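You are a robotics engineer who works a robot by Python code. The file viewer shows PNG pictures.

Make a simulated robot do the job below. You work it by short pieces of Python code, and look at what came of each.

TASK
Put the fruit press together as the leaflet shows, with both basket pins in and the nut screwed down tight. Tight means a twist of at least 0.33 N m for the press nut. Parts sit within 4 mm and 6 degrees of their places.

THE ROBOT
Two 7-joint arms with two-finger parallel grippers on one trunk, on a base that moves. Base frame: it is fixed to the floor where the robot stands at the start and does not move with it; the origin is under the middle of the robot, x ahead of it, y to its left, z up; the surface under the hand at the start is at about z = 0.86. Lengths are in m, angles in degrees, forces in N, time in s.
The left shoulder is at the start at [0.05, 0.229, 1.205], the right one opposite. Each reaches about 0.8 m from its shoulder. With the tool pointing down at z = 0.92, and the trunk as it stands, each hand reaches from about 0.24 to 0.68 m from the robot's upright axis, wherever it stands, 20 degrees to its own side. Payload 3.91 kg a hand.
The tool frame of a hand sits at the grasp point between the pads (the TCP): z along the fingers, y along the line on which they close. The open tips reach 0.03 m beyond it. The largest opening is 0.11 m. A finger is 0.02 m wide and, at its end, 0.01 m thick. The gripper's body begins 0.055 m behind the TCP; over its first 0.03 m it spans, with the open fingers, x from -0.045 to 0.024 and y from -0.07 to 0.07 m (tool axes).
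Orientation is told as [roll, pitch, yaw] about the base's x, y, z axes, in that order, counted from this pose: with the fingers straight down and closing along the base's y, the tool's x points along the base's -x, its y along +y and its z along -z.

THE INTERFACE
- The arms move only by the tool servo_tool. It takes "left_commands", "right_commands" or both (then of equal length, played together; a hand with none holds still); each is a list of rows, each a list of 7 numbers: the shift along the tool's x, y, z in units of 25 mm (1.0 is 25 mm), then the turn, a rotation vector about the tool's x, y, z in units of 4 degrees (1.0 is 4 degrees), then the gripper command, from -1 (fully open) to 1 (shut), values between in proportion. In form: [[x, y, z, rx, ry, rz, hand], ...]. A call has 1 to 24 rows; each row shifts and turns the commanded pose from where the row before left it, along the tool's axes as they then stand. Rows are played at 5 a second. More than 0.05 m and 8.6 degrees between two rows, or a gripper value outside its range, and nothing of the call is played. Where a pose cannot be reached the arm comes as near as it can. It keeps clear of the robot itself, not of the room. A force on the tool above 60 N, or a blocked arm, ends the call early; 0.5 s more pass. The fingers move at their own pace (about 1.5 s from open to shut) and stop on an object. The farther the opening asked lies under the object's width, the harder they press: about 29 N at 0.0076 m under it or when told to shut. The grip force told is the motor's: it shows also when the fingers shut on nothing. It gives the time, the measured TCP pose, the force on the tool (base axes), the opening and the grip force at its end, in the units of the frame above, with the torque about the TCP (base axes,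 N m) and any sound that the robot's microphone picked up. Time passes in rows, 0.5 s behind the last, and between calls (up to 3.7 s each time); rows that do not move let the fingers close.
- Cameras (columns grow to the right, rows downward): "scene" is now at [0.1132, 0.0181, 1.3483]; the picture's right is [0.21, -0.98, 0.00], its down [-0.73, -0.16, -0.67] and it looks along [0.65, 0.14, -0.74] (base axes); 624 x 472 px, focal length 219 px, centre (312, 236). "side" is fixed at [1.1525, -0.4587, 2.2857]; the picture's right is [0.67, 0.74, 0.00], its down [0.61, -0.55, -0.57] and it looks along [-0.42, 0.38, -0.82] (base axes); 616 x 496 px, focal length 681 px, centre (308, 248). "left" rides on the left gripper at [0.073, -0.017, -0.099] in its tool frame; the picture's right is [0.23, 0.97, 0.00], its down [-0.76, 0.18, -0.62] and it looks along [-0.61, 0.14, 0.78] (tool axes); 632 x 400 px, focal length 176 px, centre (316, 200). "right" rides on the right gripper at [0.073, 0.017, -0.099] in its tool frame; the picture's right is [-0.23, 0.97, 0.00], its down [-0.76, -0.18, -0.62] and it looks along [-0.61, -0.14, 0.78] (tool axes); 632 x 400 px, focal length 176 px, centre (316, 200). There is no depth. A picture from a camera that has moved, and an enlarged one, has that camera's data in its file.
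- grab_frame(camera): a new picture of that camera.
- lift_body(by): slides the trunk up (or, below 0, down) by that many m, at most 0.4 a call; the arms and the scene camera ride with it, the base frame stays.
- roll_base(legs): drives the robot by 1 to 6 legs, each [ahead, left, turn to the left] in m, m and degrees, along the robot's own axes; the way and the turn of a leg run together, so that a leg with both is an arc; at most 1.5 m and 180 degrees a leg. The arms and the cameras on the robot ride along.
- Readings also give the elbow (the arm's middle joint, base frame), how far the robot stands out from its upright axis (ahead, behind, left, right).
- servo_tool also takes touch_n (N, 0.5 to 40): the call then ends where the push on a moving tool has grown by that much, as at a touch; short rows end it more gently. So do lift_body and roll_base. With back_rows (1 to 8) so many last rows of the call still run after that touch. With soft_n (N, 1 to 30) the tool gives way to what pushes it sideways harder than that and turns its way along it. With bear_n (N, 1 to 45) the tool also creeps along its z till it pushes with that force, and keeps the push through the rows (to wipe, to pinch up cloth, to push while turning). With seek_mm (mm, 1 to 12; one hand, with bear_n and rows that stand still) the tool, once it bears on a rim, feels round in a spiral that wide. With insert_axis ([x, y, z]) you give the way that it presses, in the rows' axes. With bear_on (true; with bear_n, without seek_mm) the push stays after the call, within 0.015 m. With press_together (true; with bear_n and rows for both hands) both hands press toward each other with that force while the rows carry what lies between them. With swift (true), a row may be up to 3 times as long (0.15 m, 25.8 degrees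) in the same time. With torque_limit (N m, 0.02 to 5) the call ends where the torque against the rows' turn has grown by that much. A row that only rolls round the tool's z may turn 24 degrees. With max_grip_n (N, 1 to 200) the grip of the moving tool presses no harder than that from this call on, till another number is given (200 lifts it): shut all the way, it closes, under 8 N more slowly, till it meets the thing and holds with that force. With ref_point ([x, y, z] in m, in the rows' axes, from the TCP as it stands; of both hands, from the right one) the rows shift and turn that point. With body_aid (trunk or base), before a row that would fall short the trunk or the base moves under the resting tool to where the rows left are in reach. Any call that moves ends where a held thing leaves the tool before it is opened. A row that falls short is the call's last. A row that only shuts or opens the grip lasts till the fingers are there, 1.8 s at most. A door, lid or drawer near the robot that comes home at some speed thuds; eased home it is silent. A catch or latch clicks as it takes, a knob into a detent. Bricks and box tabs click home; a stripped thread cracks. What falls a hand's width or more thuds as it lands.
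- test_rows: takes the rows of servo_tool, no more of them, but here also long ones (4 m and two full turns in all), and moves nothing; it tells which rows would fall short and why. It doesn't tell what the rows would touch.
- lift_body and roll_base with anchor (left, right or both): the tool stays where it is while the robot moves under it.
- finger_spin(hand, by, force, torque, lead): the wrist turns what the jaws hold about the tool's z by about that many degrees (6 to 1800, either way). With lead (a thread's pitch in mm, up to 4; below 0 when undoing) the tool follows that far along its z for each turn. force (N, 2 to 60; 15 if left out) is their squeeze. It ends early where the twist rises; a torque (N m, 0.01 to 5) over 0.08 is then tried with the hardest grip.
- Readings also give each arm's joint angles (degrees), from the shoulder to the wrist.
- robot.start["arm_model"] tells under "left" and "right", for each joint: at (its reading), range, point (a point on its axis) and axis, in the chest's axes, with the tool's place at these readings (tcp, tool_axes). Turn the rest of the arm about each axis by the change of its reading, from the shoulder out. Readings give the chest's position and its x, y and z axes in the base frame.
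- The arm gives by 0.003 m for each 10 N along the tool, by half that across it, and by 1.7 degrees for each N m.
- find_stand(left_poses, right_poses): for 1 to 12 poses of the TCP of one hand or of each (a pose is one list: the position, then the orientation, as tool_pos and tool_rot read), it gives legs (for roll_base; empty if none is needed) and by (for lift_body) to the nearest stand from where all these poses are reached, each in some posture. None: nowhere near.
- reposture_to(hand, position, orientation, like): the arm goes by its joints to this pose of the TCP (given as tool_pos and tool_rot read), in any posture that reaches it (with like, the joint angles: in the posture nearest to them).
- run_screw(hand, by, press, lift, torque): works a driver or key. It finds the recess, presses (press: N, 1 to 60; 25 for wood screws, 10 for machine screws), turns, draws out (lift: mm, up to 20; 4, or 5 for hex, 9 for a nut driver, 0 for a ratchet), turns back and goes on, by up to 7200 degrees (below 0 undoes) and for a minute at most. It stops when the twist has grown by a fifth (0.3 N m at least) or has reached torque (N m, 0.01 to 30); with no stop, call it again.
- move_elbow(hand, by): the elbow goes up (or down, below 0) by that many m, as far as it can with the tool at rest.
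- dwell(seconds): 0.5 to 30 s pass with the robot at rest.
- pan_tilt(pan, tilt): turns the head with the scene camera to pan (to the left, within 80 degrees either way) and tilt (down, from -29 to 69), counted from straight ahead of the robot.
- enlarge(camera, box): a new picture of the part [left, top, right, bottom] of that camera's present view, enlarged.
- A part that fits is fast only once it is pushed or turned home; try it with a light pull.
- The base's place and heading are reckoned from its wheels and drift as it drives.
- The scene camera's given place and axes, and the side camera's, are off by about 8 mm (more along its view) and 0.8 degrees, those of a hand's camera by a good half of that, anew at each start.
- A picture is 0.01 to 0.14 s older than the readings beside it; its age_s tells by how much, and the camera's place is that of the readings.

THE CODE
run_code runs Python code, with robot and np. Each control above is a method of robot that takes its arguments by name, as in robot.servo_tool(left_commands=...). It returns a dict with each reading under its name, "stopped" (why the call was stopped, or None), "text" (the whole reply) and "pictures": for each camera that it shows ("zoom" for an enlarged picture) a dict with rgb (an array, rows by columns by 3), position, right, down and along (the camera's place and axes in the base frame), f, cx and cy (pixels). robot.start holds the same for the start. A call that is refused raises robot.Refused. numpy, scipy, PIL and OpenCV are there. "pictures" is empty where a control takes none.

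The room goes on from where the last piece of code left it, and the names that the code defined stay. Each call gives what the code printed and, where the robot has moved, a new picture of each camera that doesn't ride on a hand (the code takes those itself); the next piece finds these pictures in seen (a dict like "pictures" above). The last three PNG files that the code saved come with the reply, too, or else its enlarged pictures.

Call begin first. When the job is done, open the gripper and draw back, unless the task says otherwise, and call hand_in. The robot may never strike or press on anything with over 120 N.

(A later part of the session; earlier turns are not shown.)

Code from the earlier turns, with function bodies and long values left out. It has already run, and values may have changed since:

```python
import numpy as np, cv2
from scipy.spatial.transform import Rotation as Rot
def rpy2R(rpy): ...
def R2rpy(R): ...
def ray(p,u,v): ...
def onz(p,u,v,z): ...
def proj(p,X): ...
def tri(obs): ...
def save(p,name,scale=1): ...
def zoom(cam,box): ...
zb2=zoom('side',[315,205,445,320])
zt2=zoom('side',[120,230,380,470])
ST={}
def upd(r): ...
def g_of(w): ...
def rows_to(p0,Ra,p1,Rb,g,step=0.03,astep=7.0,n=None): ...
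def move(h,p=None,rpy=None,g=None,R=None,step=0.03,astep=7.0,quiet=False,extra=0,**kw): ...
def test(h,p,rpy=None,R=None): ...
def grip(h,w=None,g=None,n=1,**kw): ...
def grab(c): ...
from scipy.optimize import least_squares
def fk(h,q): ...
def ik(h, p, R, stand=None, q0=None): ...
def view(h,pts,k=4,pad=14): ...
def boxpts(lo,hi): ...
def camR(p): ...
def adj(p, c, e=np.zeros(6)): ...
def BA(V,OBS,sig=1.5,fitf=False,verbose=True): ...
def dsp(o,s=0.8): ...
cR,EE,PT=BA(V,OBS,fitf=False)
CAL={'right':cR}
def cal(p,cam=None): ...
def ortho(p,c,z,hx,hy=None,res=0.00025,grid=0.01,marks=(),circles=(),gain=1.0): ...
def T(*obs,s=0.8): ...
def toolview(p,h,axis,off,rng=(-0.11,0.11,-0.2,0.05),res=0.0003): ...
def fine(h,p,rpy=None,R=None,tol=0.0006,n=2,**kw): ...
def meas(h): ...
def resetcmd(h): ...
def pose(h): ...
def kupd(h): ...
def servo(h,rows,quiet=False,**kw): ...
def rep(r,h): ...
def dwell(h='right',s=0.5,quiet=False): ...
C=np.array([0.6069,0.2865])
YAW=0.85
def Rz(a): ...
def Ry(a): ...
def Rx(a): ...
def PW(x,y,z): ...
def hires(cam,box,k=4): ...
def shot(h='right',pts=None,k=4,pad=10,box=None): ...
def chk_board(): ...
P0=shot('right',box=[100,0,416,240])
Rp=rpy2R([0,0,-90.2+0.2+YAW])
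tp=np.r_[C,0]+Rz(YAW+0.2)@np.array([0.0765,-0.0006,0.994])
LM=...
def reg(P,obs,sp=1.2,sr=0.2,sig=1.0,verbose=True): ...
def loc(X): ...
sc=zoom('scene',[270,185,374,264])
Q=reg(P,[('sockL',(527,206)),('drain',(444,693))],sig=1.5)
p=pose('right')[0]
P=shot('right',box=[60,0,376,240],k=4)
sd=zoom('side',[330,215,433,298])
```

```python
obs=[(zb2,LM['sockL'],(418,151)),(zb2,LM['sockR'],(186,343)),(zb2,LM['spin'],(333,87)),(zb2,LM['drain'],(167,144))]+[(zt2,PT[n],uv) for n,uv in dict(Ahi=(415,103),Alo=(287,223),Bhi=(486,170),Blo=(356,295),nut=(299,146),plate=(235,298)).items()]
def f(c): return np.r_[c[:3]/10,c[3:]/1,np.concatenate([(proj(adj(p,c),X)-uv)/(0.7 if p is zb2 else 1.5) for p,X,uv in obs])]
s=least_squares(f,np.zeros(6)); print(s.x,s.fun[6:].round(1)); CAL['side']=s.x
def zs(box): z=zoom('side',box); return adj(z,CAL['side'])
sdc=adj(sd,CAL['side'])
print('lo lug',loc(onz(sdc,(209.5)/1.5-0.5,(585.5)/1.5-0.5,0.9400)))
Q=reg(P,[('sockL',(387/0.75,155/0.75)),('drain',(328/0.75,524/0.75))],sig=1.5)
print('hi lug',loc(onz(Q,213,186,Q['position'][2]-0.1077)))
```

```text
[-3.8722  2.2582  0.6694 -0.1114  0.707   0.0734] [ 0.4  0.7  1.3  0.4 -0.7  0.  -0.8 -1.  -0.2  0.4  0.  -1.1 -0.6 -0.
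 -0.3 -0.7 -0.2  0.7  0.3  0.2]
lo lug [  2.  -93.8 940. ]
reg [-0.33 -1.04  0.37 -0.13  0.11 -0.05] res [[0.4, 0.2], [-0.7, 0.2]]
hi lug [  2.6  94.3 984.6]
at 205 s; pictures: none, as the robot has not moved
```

```python
def fitcirc(p,X,r,rng=0.0015,sign=1,show=False):
    # fit a hole's rim (dark inside, sign=1) on the level plane through X; returns centre, radius
    res=0.00005; c=np.array(X[:2],float); g=np.asarray(p['rgb']).astype(np.float32)[...,0]
    for it in range(4):
        th=np.linspace(0,2*np.pi,72,endpoint=False); rr=np.arange(r-rng,r+rng,res)
        pts=np.stack([c[0]+np.outer(np.cos(th),rr),c[1]+np.outer(np.sin(th),rr),np.full((72,len(rr)),X[2])],-1)
        uv=proj(p,pts).astype(np.float32); im=cv2.remap(g,uv[...,0],uv[...,1],cv2.INTER_LINEAR)
        d=sign*np.gradient(cv2.GaussianBlur(im,(0,0),sigmaX=2,sigmaY=0.1),axis=1); k=d.argmax(1); E=pts[np.arange(72),k,:2]
        s=least_squares(lambda v:(np.hypot(*(E-v[:2]).T)-v[2])*1000,np.r_[c,r],loss='cauchy',f_scale=0.15); c=s.x[:2]
    return np.r_[c,X[2]],s.x[2],np.median(np.abs(s.fun))
p=pose('right')[0]
move('right',p+[-0.0023,-0.0002,0.0003],step=0.001,touch_n=4); dwell()
P=shot('right',box=[60,0,376,200],k=4); save(P,'a.png',0.75)
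sd=zs([330,215,433,298]); save(sd,'b.png',1.5)
sL,r_,e_=fitcirc(P,LM['sockL'],0.0043,0.0025); print(loc(sL),r_,e_)
hl,r_,e_=fitcirc(P,onz(P,213,186,P['position'][2]-0.1077),0.0045); print(loc(hl),r_,e_,'rel',(hl-sL)*1000)
ll,r_,e_=fitcirc(sd,PW(0.001,-0.094,0.940),0.0045,0.0025); print(loc(ll),r_,e_)
```

```text
t=206.2 right pos [0.681, 0.2854, 0.9945] cmd [0.6813 0.2868 0.9942] rot [0.1, -0.2, -89.3] F [0.4, -0.2, -0.4] T [0.12, -0.03, -0.1] w 0.0082 g 29.0
t=206.7 right pos [0.6806, 0.2853, 0.9944] cmd [0.6813 0.2868 0.9942] rot [0.0, -0.2, -89.3] F [0.6, -0.16, -0.56] T [0.0, -0.03, 0.03] w 0.0082 g 29.1
[ -0.9  93.8 918.7] 0.004366382760929778 0.0177703215752667
[ -2.   92.6 983.6] 0.0043513078729433404 0.001411980135138189 rel [-1.1465 -1.2542 64.9314]
[ -1.3 -95.5 940. ] 0.004381649794991627 0.034647260080125905
at 207 s; pictures: scene, side, a.png, b.png
```

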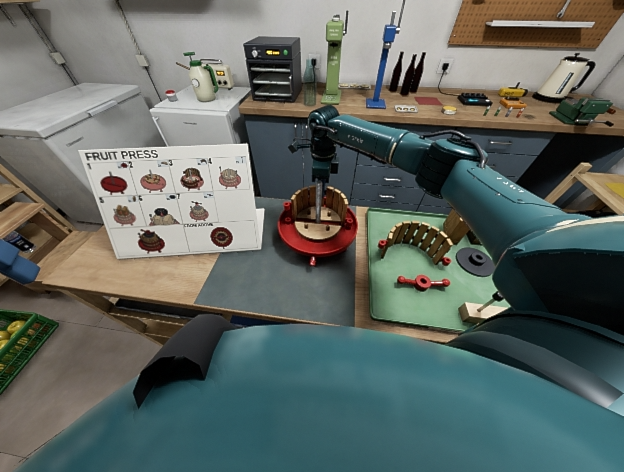

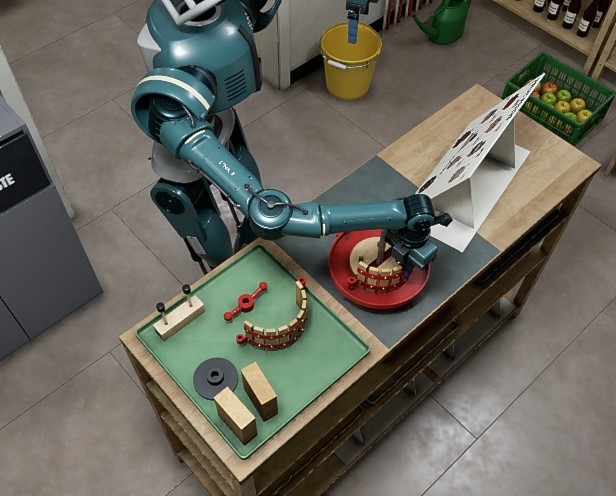

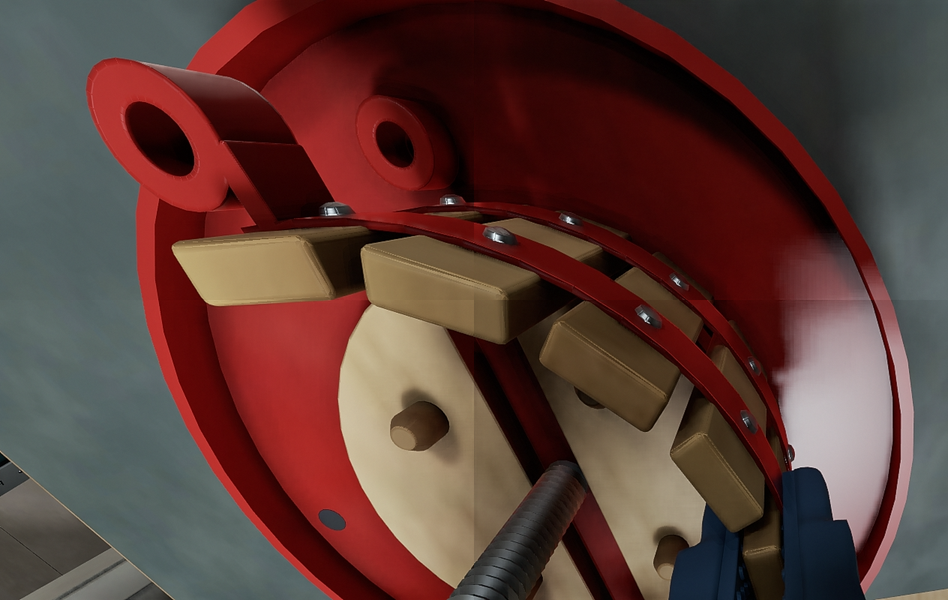

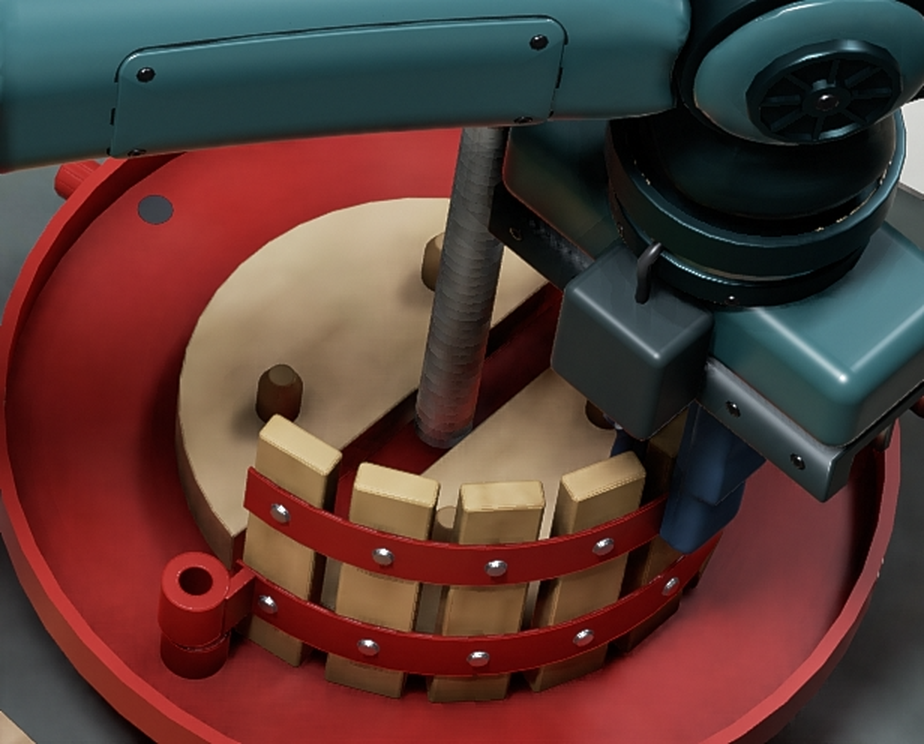

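```python
def meas_far():
    P=shot('right',box=[60,0,218,100],k=4); sd=zs([330,215,433,298])
    sL,r1,e1=fitcirc(P,LM['sockL'],0.0043,0.003)
    hl,r2,e2=fitcirc(P,onz(P,213,186,P['position'][2]-0.1077),0.0044)
    ll,r3,e3=fitcirc(sd,PW(0,-0.094,0.940),0.0044,0.003)
    a=(hl-sL)[:2]*1000; b=(ll-LM['sockR'])[:2]*1000
    print('hi',a.round(2),'lo',b.round(2),np.round([r1*1e3,r2*1e3,r3*1e3,e1,e2,e3],2)); return (a+b)/2
for it in range(5):
    e=meas_far()
    if np.linalg.norm(e)<0.55: break
    p=pose('right')[0]
    move('right',p-np.r_[e,0]/1000*0.9,step=0.001,extra=2)
```

```text
hi [-1.14 -1.25] lo [-1.25 -1.4 ] [4.37 4.35 4.37 0.02 0.   0.06]
t=207.6 right pos [0.6812, 0.2874, 0.9935] cmd [0.6821 0.2878 0.994 ] rot [0.1, -0.2, -89.3] F [-0.03, -0.56, -1.96] T [0.03, -0.08, 0.0] w 0.0082 g 28.9
hi [0.06 0.71] lo [-0.41  0.73] [4.39 4.34 4.36 0.01 0.01 0.06]
t=208.3 right pos [0.6813, 0.2872, 0.9936] cmd [0.6821 0.2872 0.994 ] rot [0.1, -0.2, -89.3] F [-0.49, -0.01, -2.13] T [0.05, -0.05, -0.03] w 0.0082 g 29.5
hi [0.36 0.58] lo [-0.24  0.62] [4.39 4.34 4.34 0.01 0.01 0.04]
t=209.0 right pos [0.6814, 0.2872, 0.9935] cmd [0.6819 0.2868 0.9939] rot [0.1, -0.2, -89.3] F [-0.55, 0.24, -2.32] T [-0.01, -0.07, 0.03] w 0.0082 g 28.9
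hi [0.37 0.5 ] lo [-0.22  0.54] [4.39 4.34 4.34 0.01 0.01 0.04]
at 209 s; pictures: scene, side, 488_zoom.png, 490_zoom.png, 491_zoom.png
```

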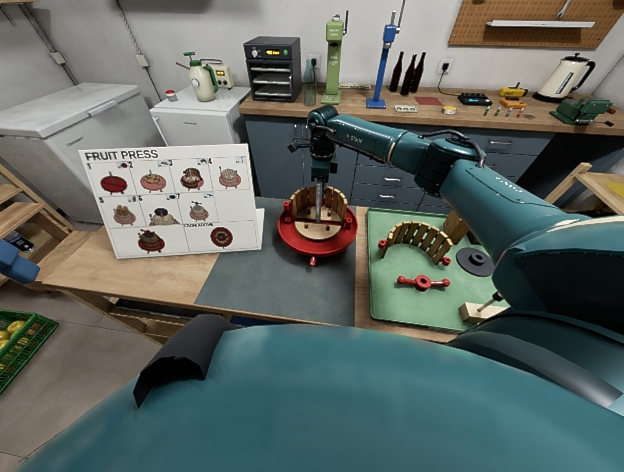

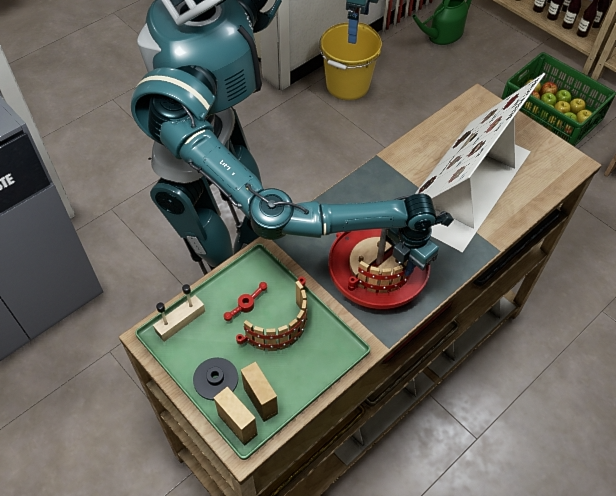

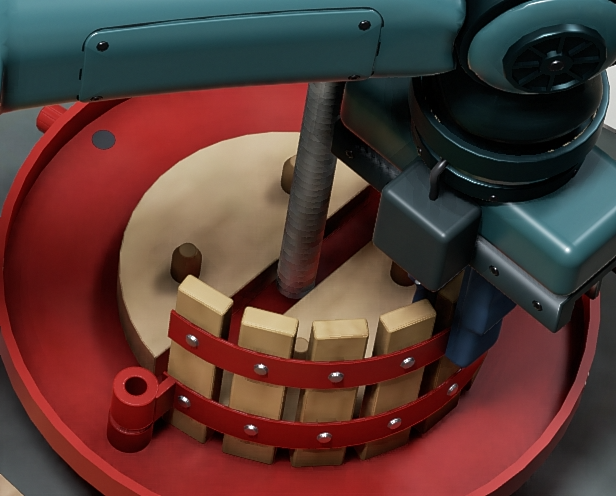

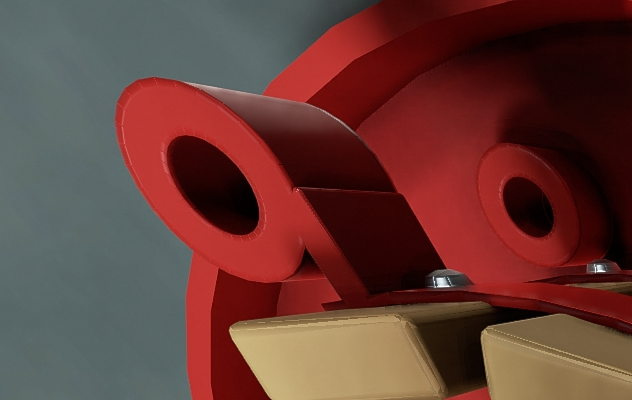

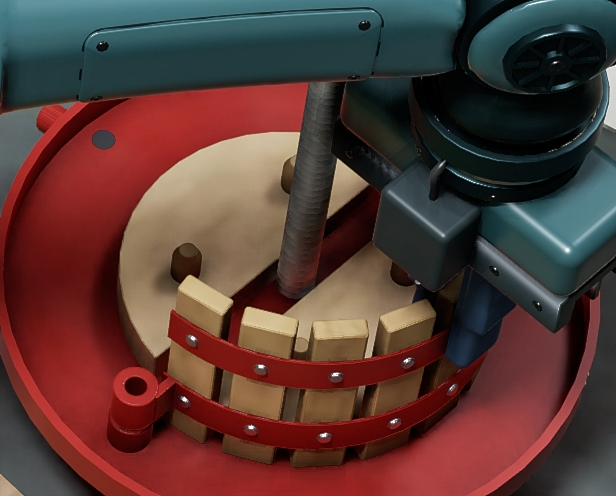

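```python
grip('right',w=0.012,n=2,quiet=True); grip('right',w=0.03,n=2)
p=pose('right')[0]
move('right',p+[0,0,0.05],step=0.008,quiet=True)
move('right',[0.69,0.287,1.13],step=0.02,quiet=True)
sd=zs([330,215,433,298]); ll,r3,e3=fitcirc(sd,PW(0,-0.094,0.940),0.0044,0.003); print(loc(ll))
move('right',[0.62,0.10,1.13],[0,0,-180],g=g_of(0.04),quiet=True)
Ra=rpy2R([0,0,-270.3])
move('right',[0.607,0.0085,1.10],R=Ra,quiet=True)
move('right',[0.607,0.0085,1.01],R=Ra,step=0.02); dwell(quiet=True); print(ST['right_joint angles'])
P=shot('right',box=[250,0,566,240]); save(P,'a.png',0.7)
save(ortho(P,[0.57,0.008],0.959,0.055,0.11,res=0.0002,circles=[(0.5307,0.0087,0.072),(0.5307,0.0087,0.080)],gain=1.2),'b.png')
```

```text
t=210.6 right pos [0.6812, 0.2864, 0.9938] cmd [0.6819 0.2868 0.9939] rot [0.1, -0.2, -89.3] F [0.05, -0.15, -0.02] T [-0.04, 0.0, 0.01] w 0.0305 g 0.1
[ -0.4 -93.8 940. ]
t=221.3 right pos [0.6071, 0.009, 1.0115] cmd [0.607  0.0087 1.0106] rot [-0.3, 0.2, 89.7] F [-0.3, 0.4, 0.3] T [0.02, 0.03, -0.01] w 0.0402 g 0.1
[61.5, 82.3, -68.0, 99.4, -95.0, 84.3, 137.0]
at 222 s; pictures: scene, side, a.png, b.png
```

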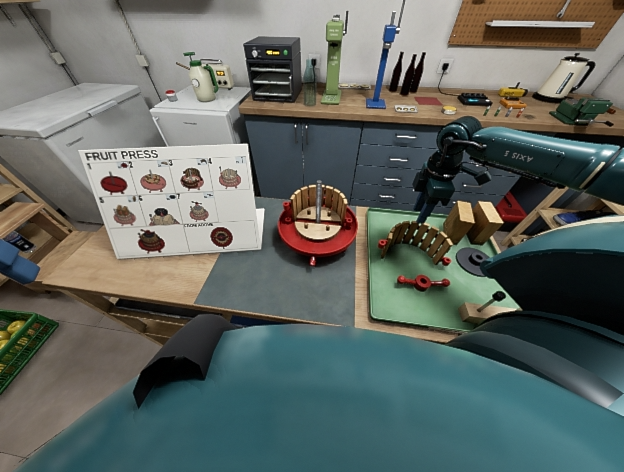

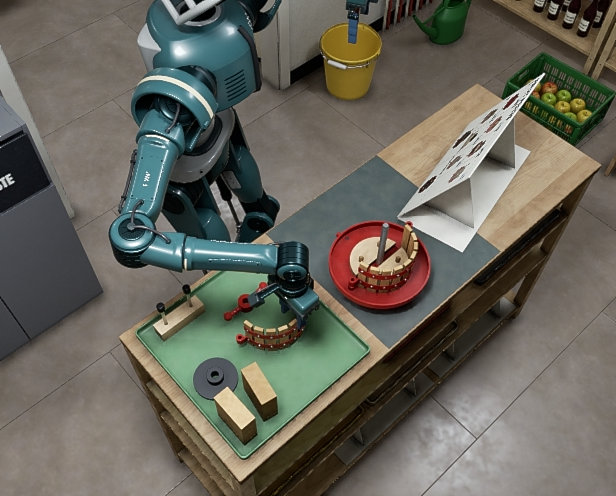

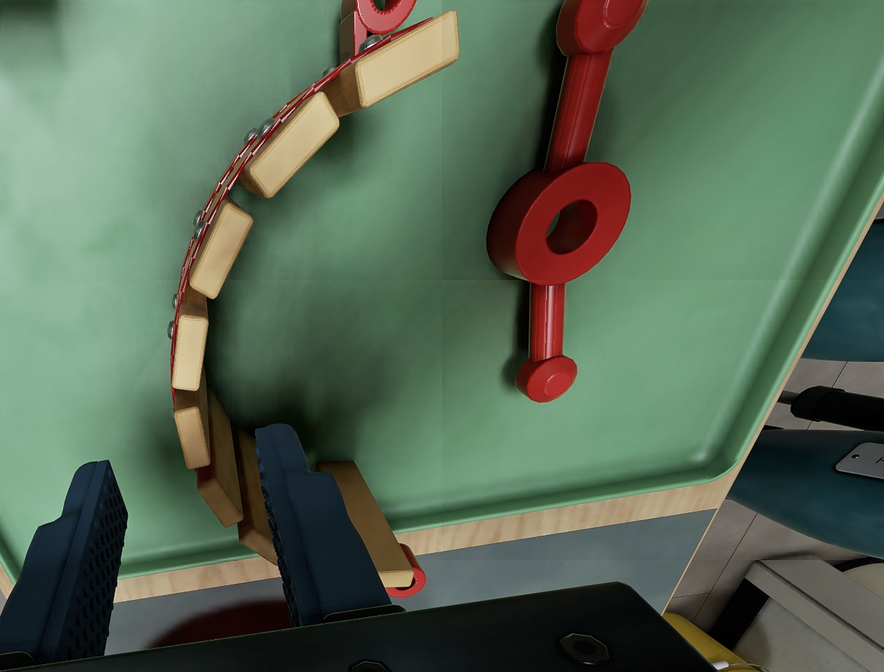

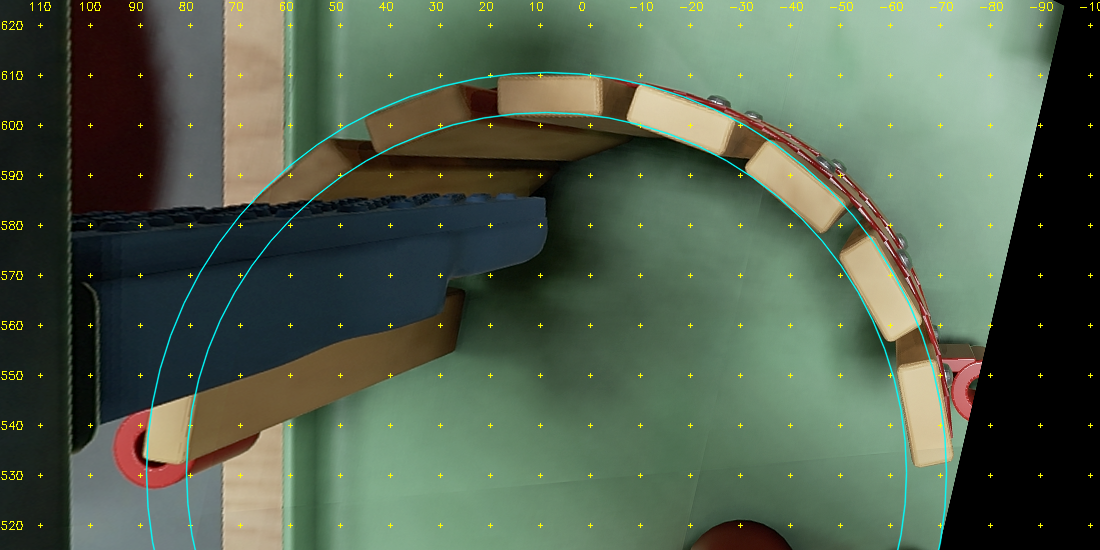

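```python
move('right',[0.6070,0.008,0.954],R=Ra,step=0.005,touch_n=4)
grip('right',g=1); dwell()
grip_pose=pose('right')
P0=shot('right',box=[250,0,566,240]); sd0=zs([215,265,318,348])
a=ortho(P0,[0.57,0.008],0.959,0.055,0.11,res=0.0002,circles=[(0.5307,0.0087,0.072),(0.5307,0.0087,0.080)],gain=1.2)
print('lo',fitcirc(sd0,np.array([0.5301,-0.0851,0.900]),0.0044,0.003),'hi',fitcirc(sd0,np.array([0.5312,0.1025,0.9436]),0.0044,0.003))
if 0.005<ST['right_width']<0.015:
    move('right',grip_pose[0]+[0,0,0.02],step=0.005); dwell(s=1.0)
    P1=shot('right',box=[250,0,566,240]); Q=dict(P0); Q['rgb']=P1['rgb']
    b=ortho(Q,[0.57,0.008],0.959,0.055,0.11,res=0.0002,circles=[(0.5307,0.0087,0.072),(0.5307,0.0087,0.080)],gain=1.2)
    save(np.vstack([a,b]),'b.png',0.8); save(P1,'a.png',0.7); save(sd0,'c.png')
```

```text
t=224.7 right pos [0.6077, 0.008, 0.9542] cmd [0.6072 0.008  0.9541] rot [-0.3, -0.2, 89.8] F [0.7, 0.1, -0.2] T [-0.01, 0.02, 0.0] w 0.0402 g 0.0
t=225.6 right pos [0.6077, 0.0081, 0.9541] cmd [0.6072 0.008  0.9541] rot [-0.2, -0.2, 89.8] F [0.17, 0.02, 0.16] T [0.0, 0.07, 0.0] w 0.0086 g 29.5
t=226.1 right pos [0.6077, 0.0081, 0.9541] cmd [0.6072 0.008  0.9541] rot [-0.2, -0.2, 89.8] F [0.24, -0.08, -0.58] T [0.02, 0.12, 0.02] w 0.0086 g 29.4
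lo (array([ 0.5327, -0.0856,  0.9   ]), np.float64(0.00433767355377035), np.float64(0.05511858916217808)) hi (array([0.5295, 0.1043, 0.9436]), np.float64(0.006163313657361322), np.float64(0.4356656052229781))
t=227.2 right pos [0.6072, 0.0077, 0.9739] cmd [0.6072 0.0079 0.974 ] rot [-0.4, -0.3, 89.8] F [0.2, -0.2, -2.1] T [0.0, -0.06, 0.04] w 0.0086 g 28.9
t=228.2 right pos [0.6073, 0.0078, 0.9735] cmd [0.6072 0.0079 0.974 ] rot [-0.4, -0.2, 89.8] F [-0.1, 0.09, -2.25] T [-0.01, -0.05, 0.04] w 0.0086 g 28.4
at 228 s; pictures: scene, side, b.png, a.png, c.png
```

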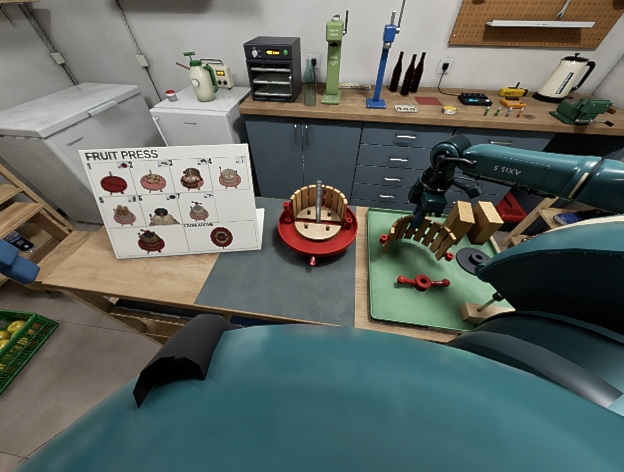

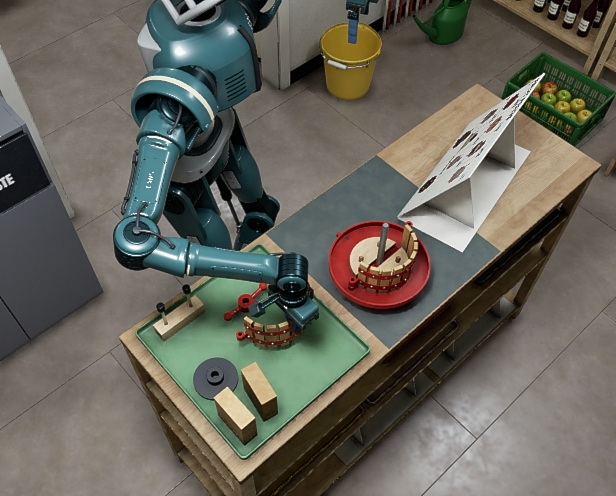

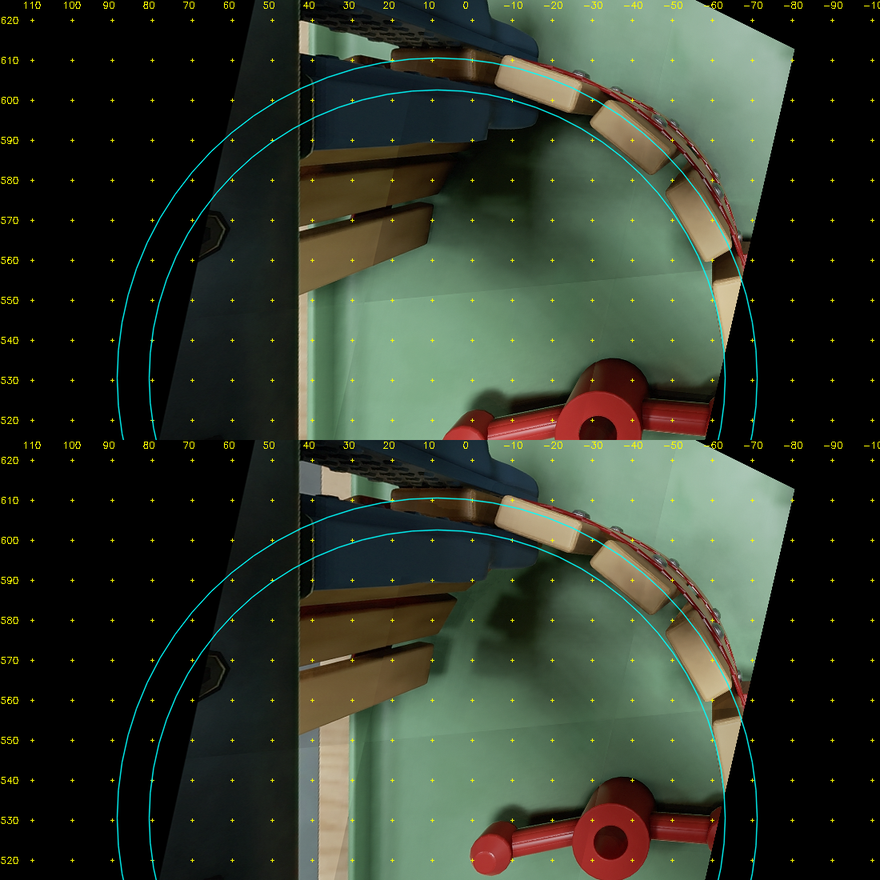

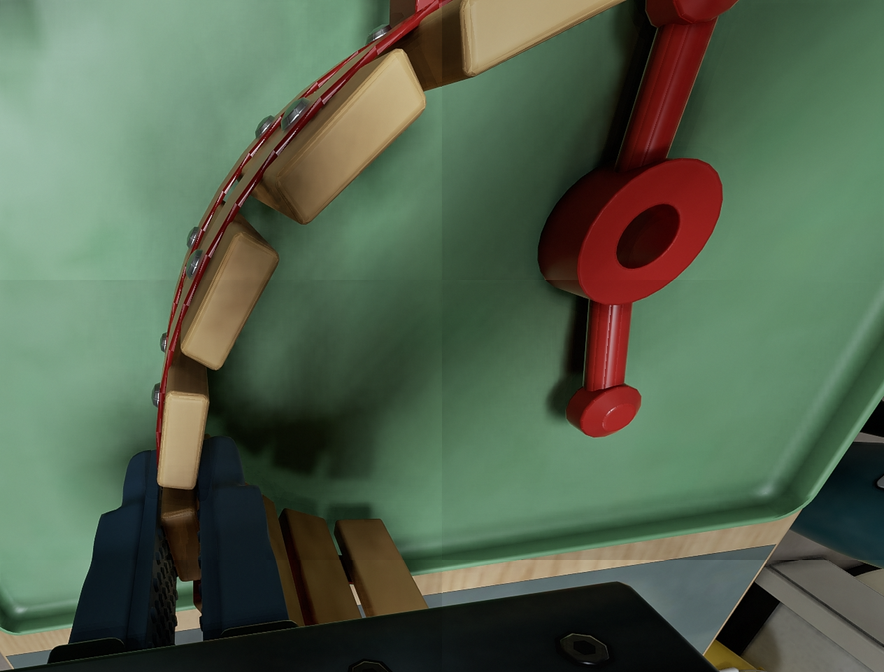

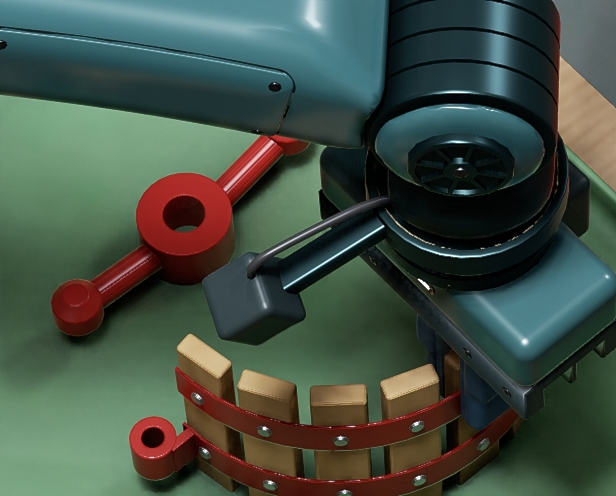

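```python
Rp=rpy2R([0,0,-90+YAW])
tp=np.r_[C,0]+Rz(YAW)@np.array([-0.076,0.0003,0.994])
move('right',[0.607,0.008,1.09],step=0.02,quiet=True)
move('right',[0.54,0.04,1.09],[0,0,180],step=0.02,astep=5,quiet=True)
move('right',[0.49,0.09,1.09],R=Rp,step=0.02,astep=5); print(ST['right_joint angles'])
move('right',[0.495,tp[1],1.09],R=Rp,step=0.02,quiet=True)
move('right',tp+[-0.028,0,0.035],R=Rp,step=0.008,quiet=True)
move('right',tp+[-0.024,0,0.005],R=Rp,step=0.004,touch_n=3); dwell()
P=shot('right',box=[250,0,632,240],k=3); save(P,'a.png')
sd=zs([325,205,428,288]); save(sd,'b.png')
sc=zoom('scene',[268,185,372,264]); save(sc,'c.png')
```

```text
t=238.0 right pos [0.491, 0.0892, 1.0901] cmd [0.4906 0.0895 1.0901] rot [-0.1, -0.2, -89.4] F [-0.2, 0.3, -1.4] T [0.01, 0.08, -0.01] w 0.0086 g 29.7
[66.6, 81.5, -60.5, 126.6, -88.8, 97.4, -16.2]
t=245.0 right pos [0.5066, 0.2863, 1.0003] cmd [0.5068 0.2859 0.9994] rot [0.2, -0.1, -89.1] F [-0.4, -0.6, -2.9] T [-0.03, 0.06, -0.05] w 0.0086 g 29.1
t=245.5 right pos [0.5066, 0.2863, 1.0003] cmd [0.5068 0.2859 0.9994] rot [0.2, -0.1, -89.1] F [-0.01, 0.0, -2.28] T [0.0, 0.07, 0.0] w 0.0086 g 28.8
at 246 s; pictures: scene, side, a.png, b.png, c.png
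```

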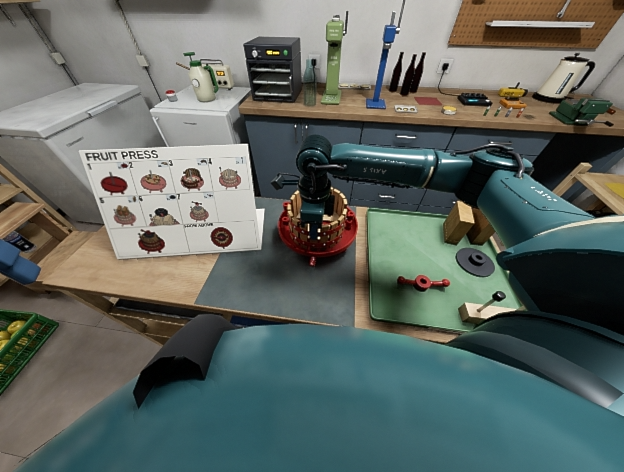

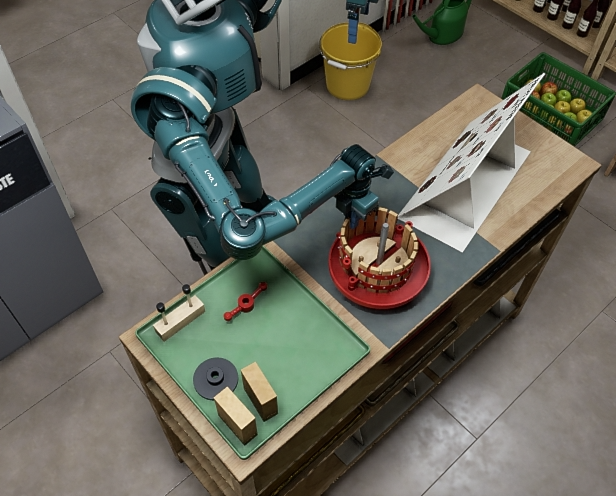

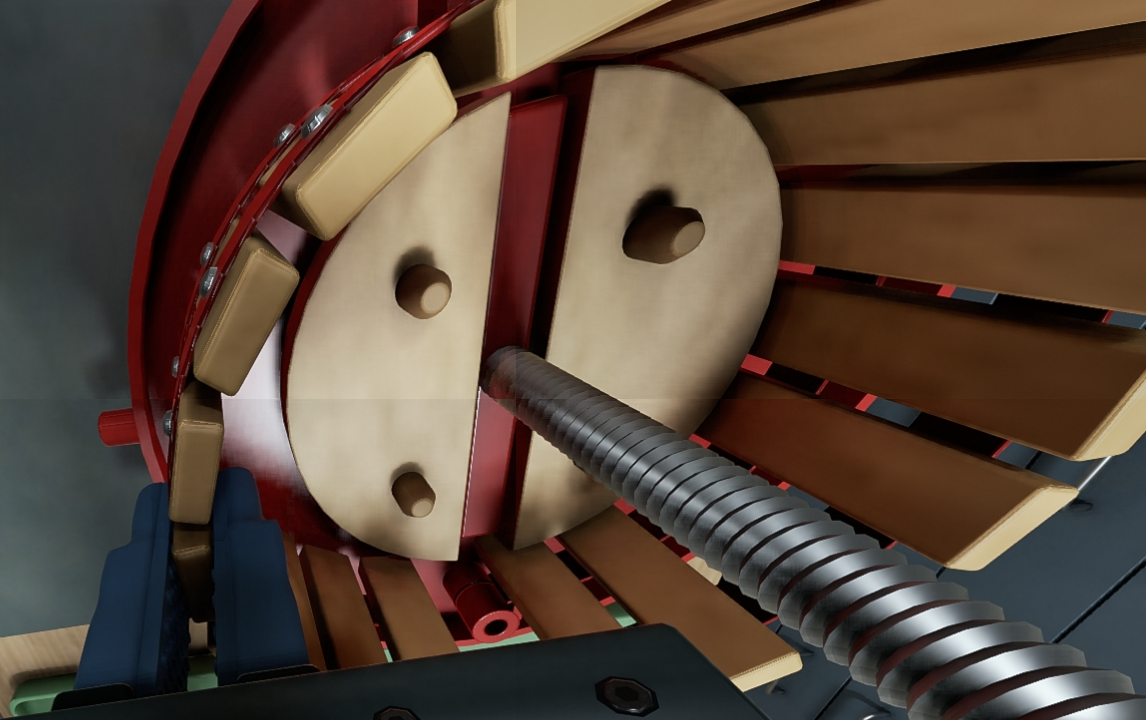

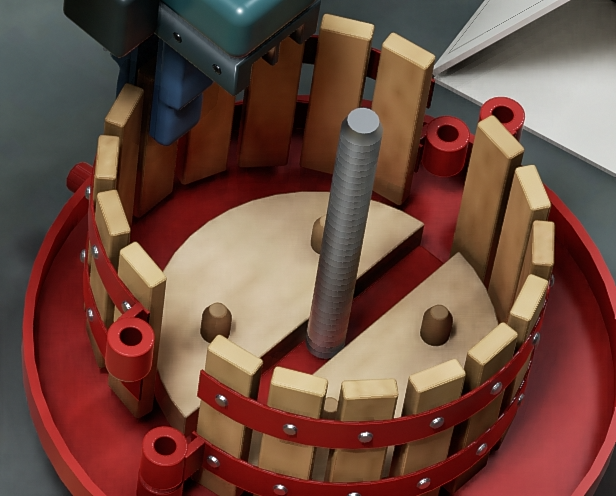

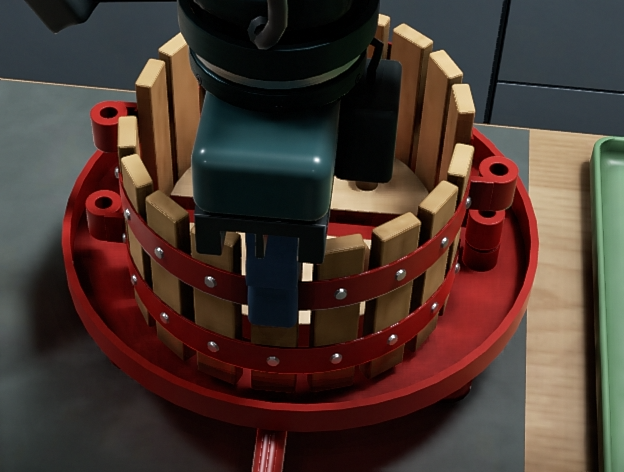

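```python
dz=0.0056
h_,r1,e1=fitcirc(sd,onz(sd,130,337,0.9836+dz),0.0044,0.002); l_,r2,e2=fitcirc(sd,onz(sd,447,133,0.940+dz),0.0044,0.002)
print(loc(h_),r1,e1,loc(l_),r2,e2)
f_,r3,e3=fitcirc(sd,PW(0,-0.094,0.940),0.0044,0.002); print(loc(f_),r3,e3)
LM['farHi']=PW(0.0003,0.0947,0.9836)
scq=reg(sc,[('farHi',(108,114)),('drain',(263+12,400)) ][:1],sp=8,sr=0.8)
print(loc(onz(scq,104,203,0.940+dz)),loc(onz(scq,497,167,0.9836+dz)))
```

```text
[-24.4 -92.4 989.2] 0.004324522107989339 0.03346967494617225 [-25.   95.8 945.6] 0.0043765142461742465 0.033954488844062554
[ -0.4 -93.7 940. ] 0.0043298784997374004 0.050078173187523195
reg [-2.35 -1.82 -3.32 -0.21  0.44 -0.09] res [[0.0, 0.0]]
[-22.2  95.4 945.6] [-19.7 -90.9 989.2]
at 246 s; pictures: none, as the robot has not moved
```

```python
p,R=pose('right')
move('right',p+[0.003,-0.0014,-0.0015],R=Rz(-0.15)@R,step=0.002,quiet=True)
p,R=pose('right')
r=move('right',p+Rz(YAW)@np.array([0.020,0,0]),step=0.002,touch_n=3)
if not r['stopped']:
    p,R=pose('right')
    r=move('right',p+[0,0,-0.008],step=0.001,touch_n=4); dwell()
def meas_near(show=False):
    sd=zs([325,205,428,288])
    h_,r1,e1=fitcirc(sd,PW(0,-0.094,0.9836),0.0044,0.003)
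    f_,r2,e2=fitcirc(sd,PW(0,0.094,0.9836),0.0044,0.003)
    print('near hi',loc(h_),'far hi',loc(f_),np.round([r1*1e3,r2*1e3,e1,e2],2))
    if show:
        save(sd,'b.png',1.5); save(zoom('scene',[268,185,372,264]),'c.png',1.5)
    return loc(h_)
meas_near(True)
P=shot('right',box=[250,0,632,240],k=3); save(P,'a.png')
```

```text
t=248.7 right pos [0.5286, 0.286, 0.9978] cmd [0.5294 0.2849 0.9976] rot [0.2, -0.1, -89.1] F [0.2, 0.0, -2.6] T [-0.01, 0.06, -0.01] w 0.0086 g 29.4
t=250.7 right pos [0.5301, 0.2838, 0.9944] cmd [0.5294 0.2849 0.9944] rot [0.2, -0.1, -89.1] F [-0.7, 0.2, -2.3] T [-0.05, 0.08, -0.03] w 0.0086 g 29.1
   * stopped in row 7 (right hand) : the force on the tool changed by as much as was asked; the commanded pose now lies on the row's line, as far along as the tool got
t=251.2 right pos [0.5302, 0.2837, 0.9944] cmd [0.5294 0.2849 0.9944] rot [0.2, -0.1, -89.1] F [-0.05, -0.1, -2.18] T [-0.01, 0.06, -0.05] w 0.0086 g 29.3
near hi [ -0.5 -94.5 983.6] far hi [ -0.6  94.6 983.6] [4.31 4.31 0.05 0.06]
at 251 s; pictures: scene, side, b.png, c.png, a.png
```

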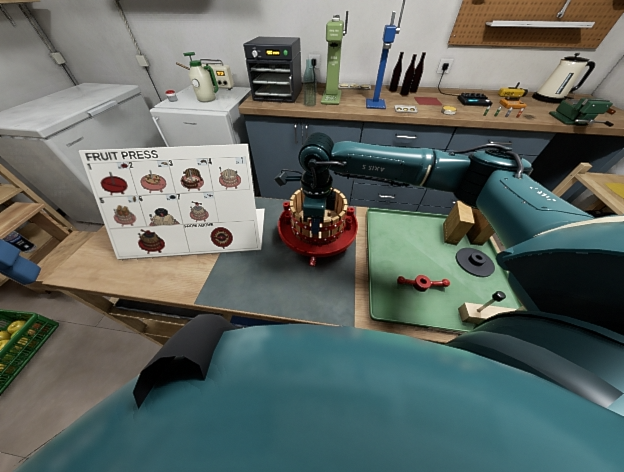

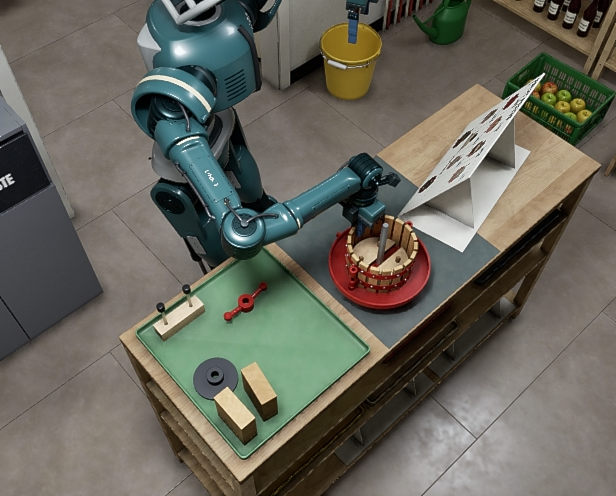

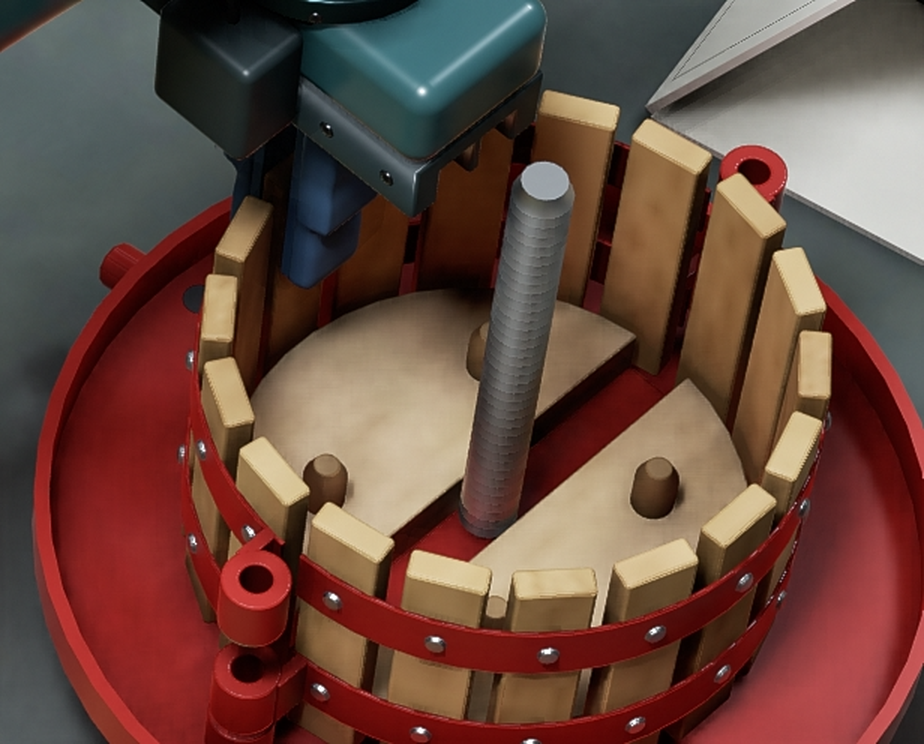

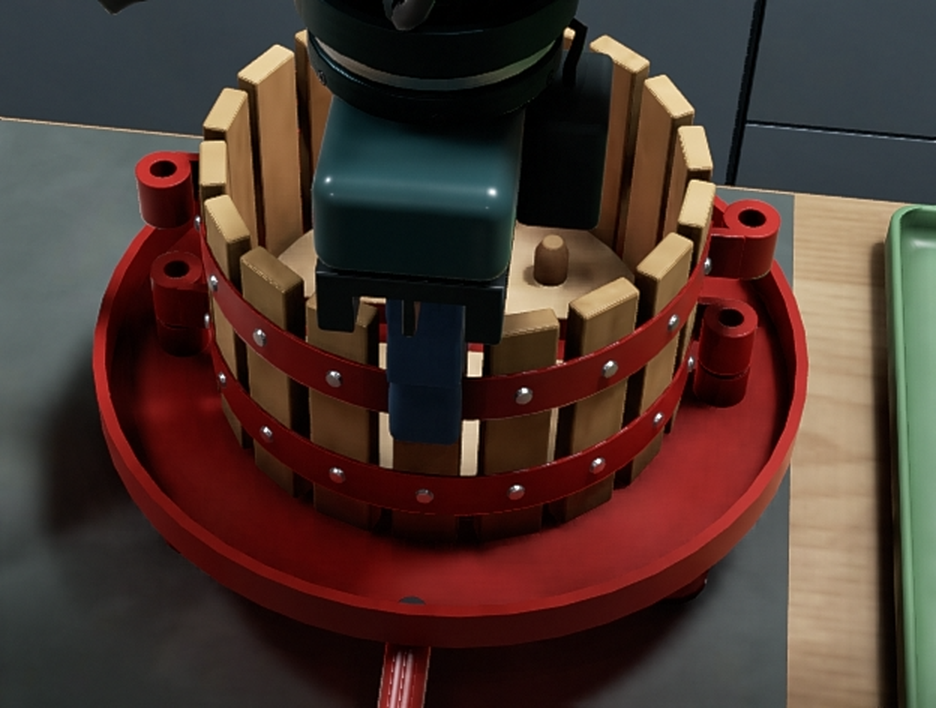

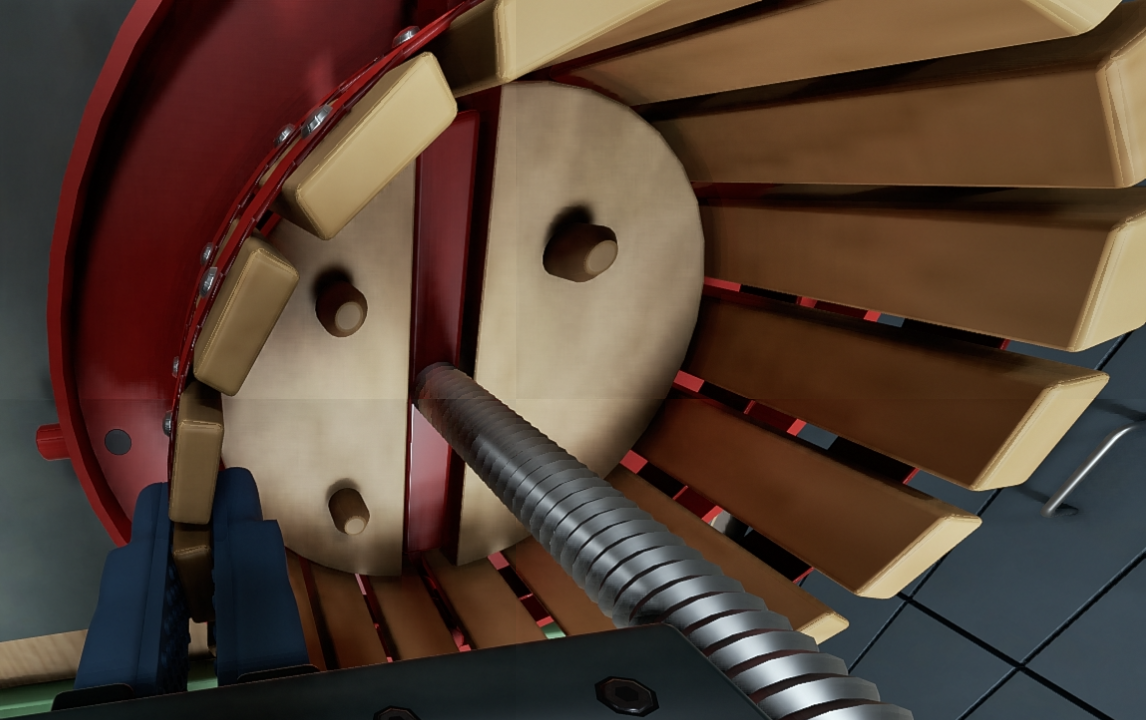

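```python
grip('right',w=0.012,n=2,quiet=True); grip('right',w=0.03,n=2)
p=pose('right')[0]
move('right',p+[0,0,0.05],step=0.008,quiet=True)
move('right',[0.525,0.285,1.13],step=0.02,quiet=True)
meas_near()
MOUNT=np.array([0.0686,0.0156,-0.0974])
def camto(X,R,**kw): return move('right',np.array(X)-R@MOUNT,R=R,**kw)
Rv=rpy2R([0,-20,-90])   # camera looks more downward
Rv=rpy2R([0,0,-90])@Rot.from_euler('y',20,degrees=True).as_matrix(); print(Rv@np.array([-0.61,-0.14,0.78]))
ims=[]
for nm in('sockL','sockR'):
    X=LM[nm].copy(); X[2]=1.215
    print(X-Rv@MOUNT)
    camto(X,Rv); dwell(quiet=True)
    P=shot('right',pts=[LM[nm]],pad=24,k=6); print(loc(P['position']))
    ims.append(ortho(P,LM[nm],0.9836,0.014,0.014,res=0.00005,grid=0.005,gain=2.0))
    for z in (0.9836,): print(loc(fitcirc(P,np.r_[LM[nm][:2],z],0.0044,0.002)[0]))
save(np.hstack(ims),'a.png')
```

```text
t=252.7 right pos [0.5303, 0.2836, 0.9948] cmd [0.5294 0.2849 0.9944] rot [0.2, -0.1, -89.1] F [-0.04, -0.19, 0.22] T [0.0, 0.0, 0.0] w 0.0301 g 0.0
near hi [ -0.4 -94.5 983.6] far hi [ -0.6  94.6 983.6] [4.32 4.32 0.07 0.07]
[-0.14   -0.3064 -0.9416]
[0.5899 0.3495 1.1   ]
t=257.1 right pos [0.5917, 0.348, 1.0995] cmd [0.5905 0.349  1.0998] rot [-0.1, 19.9, -89.9] F [-0.3, -0.4, -0.8] T [0.02, -0.01, -0.01] w 0.0301 g 0.1
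[   1.7   92.1 1215.5]
[ -0.6  93.7 983.6]
[0.5927 0.1612 1.1   ]
t=259.4 right pos [0.5938, 0.1614, 1.0987] cmd [0.5932 0.1613 1.0994] rot [-0.3, 20.2, -90.0] F [-0.2, -0.1, 0.5] T [0.01, -0.02, 0.01] w 0.0301 g 0.1
[   0.5  -94.  1214.4]
[ -0.4 -94.7 983.6]
at 260 s; pictures: scene, side, a.png
```

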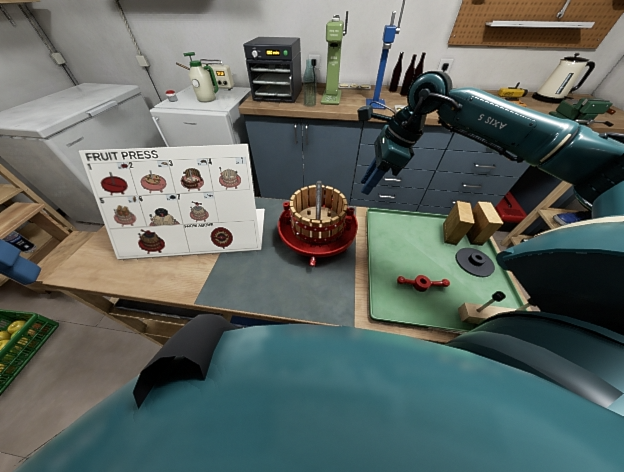

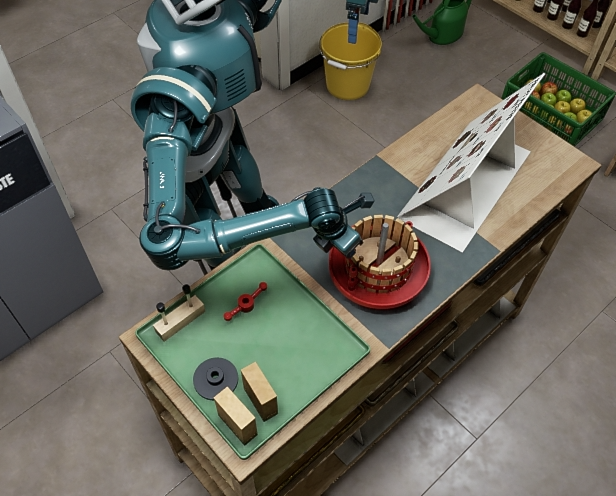

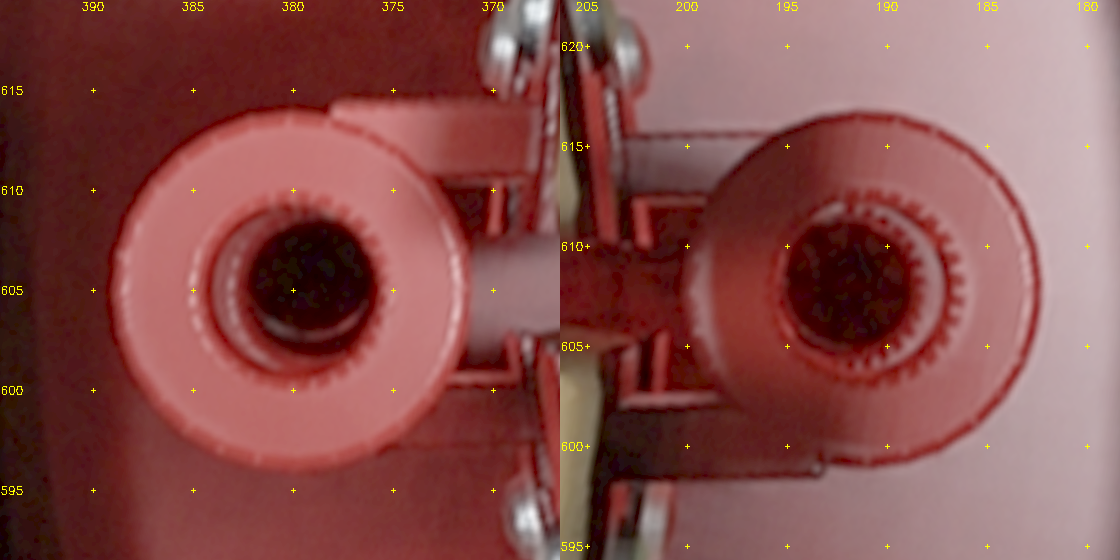

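```python
Rq=rpy2R([0,0,-90])
move('right',[0.50,0.0,1.12],R=Rq,g=g_of(0.04),quiet=True)
move('right',[0.40,-0.1175,1.10],R=Rq,quiet=True)
move('right',[0.3895,-0.1175,1.03],R=Rq,step=0.015); dwell(quiet=True); print(ST['right_joint angles'])
P=shot('right',box=[237,40,395,230],k=4); save(P,'a.png')
save(ortho(P,[0.39,-0.153],0.9795,0.02,0.06,res=0.0001,grid=0.005,gain=1.8,marks=[(0.3895,-0.1175),(0.3895,-0.188)]),'b.png')
```

```text
t=265.0 right pos [0.3896, -0.1181, 1.0284] cmd [ 0.3895 -0.1177  1.0294] rot [-0.1, 0.0, -89.8] F [0.0, 0.0, -1.0] T [-0.02, -0.01, 0.03] w 0.0404 g 0.1
[78.0, 133.0, -94.5, 136.6, -94.0, 75.0, -56.3]
at 266 s; pictures: scene, side, a.png, b.png
```

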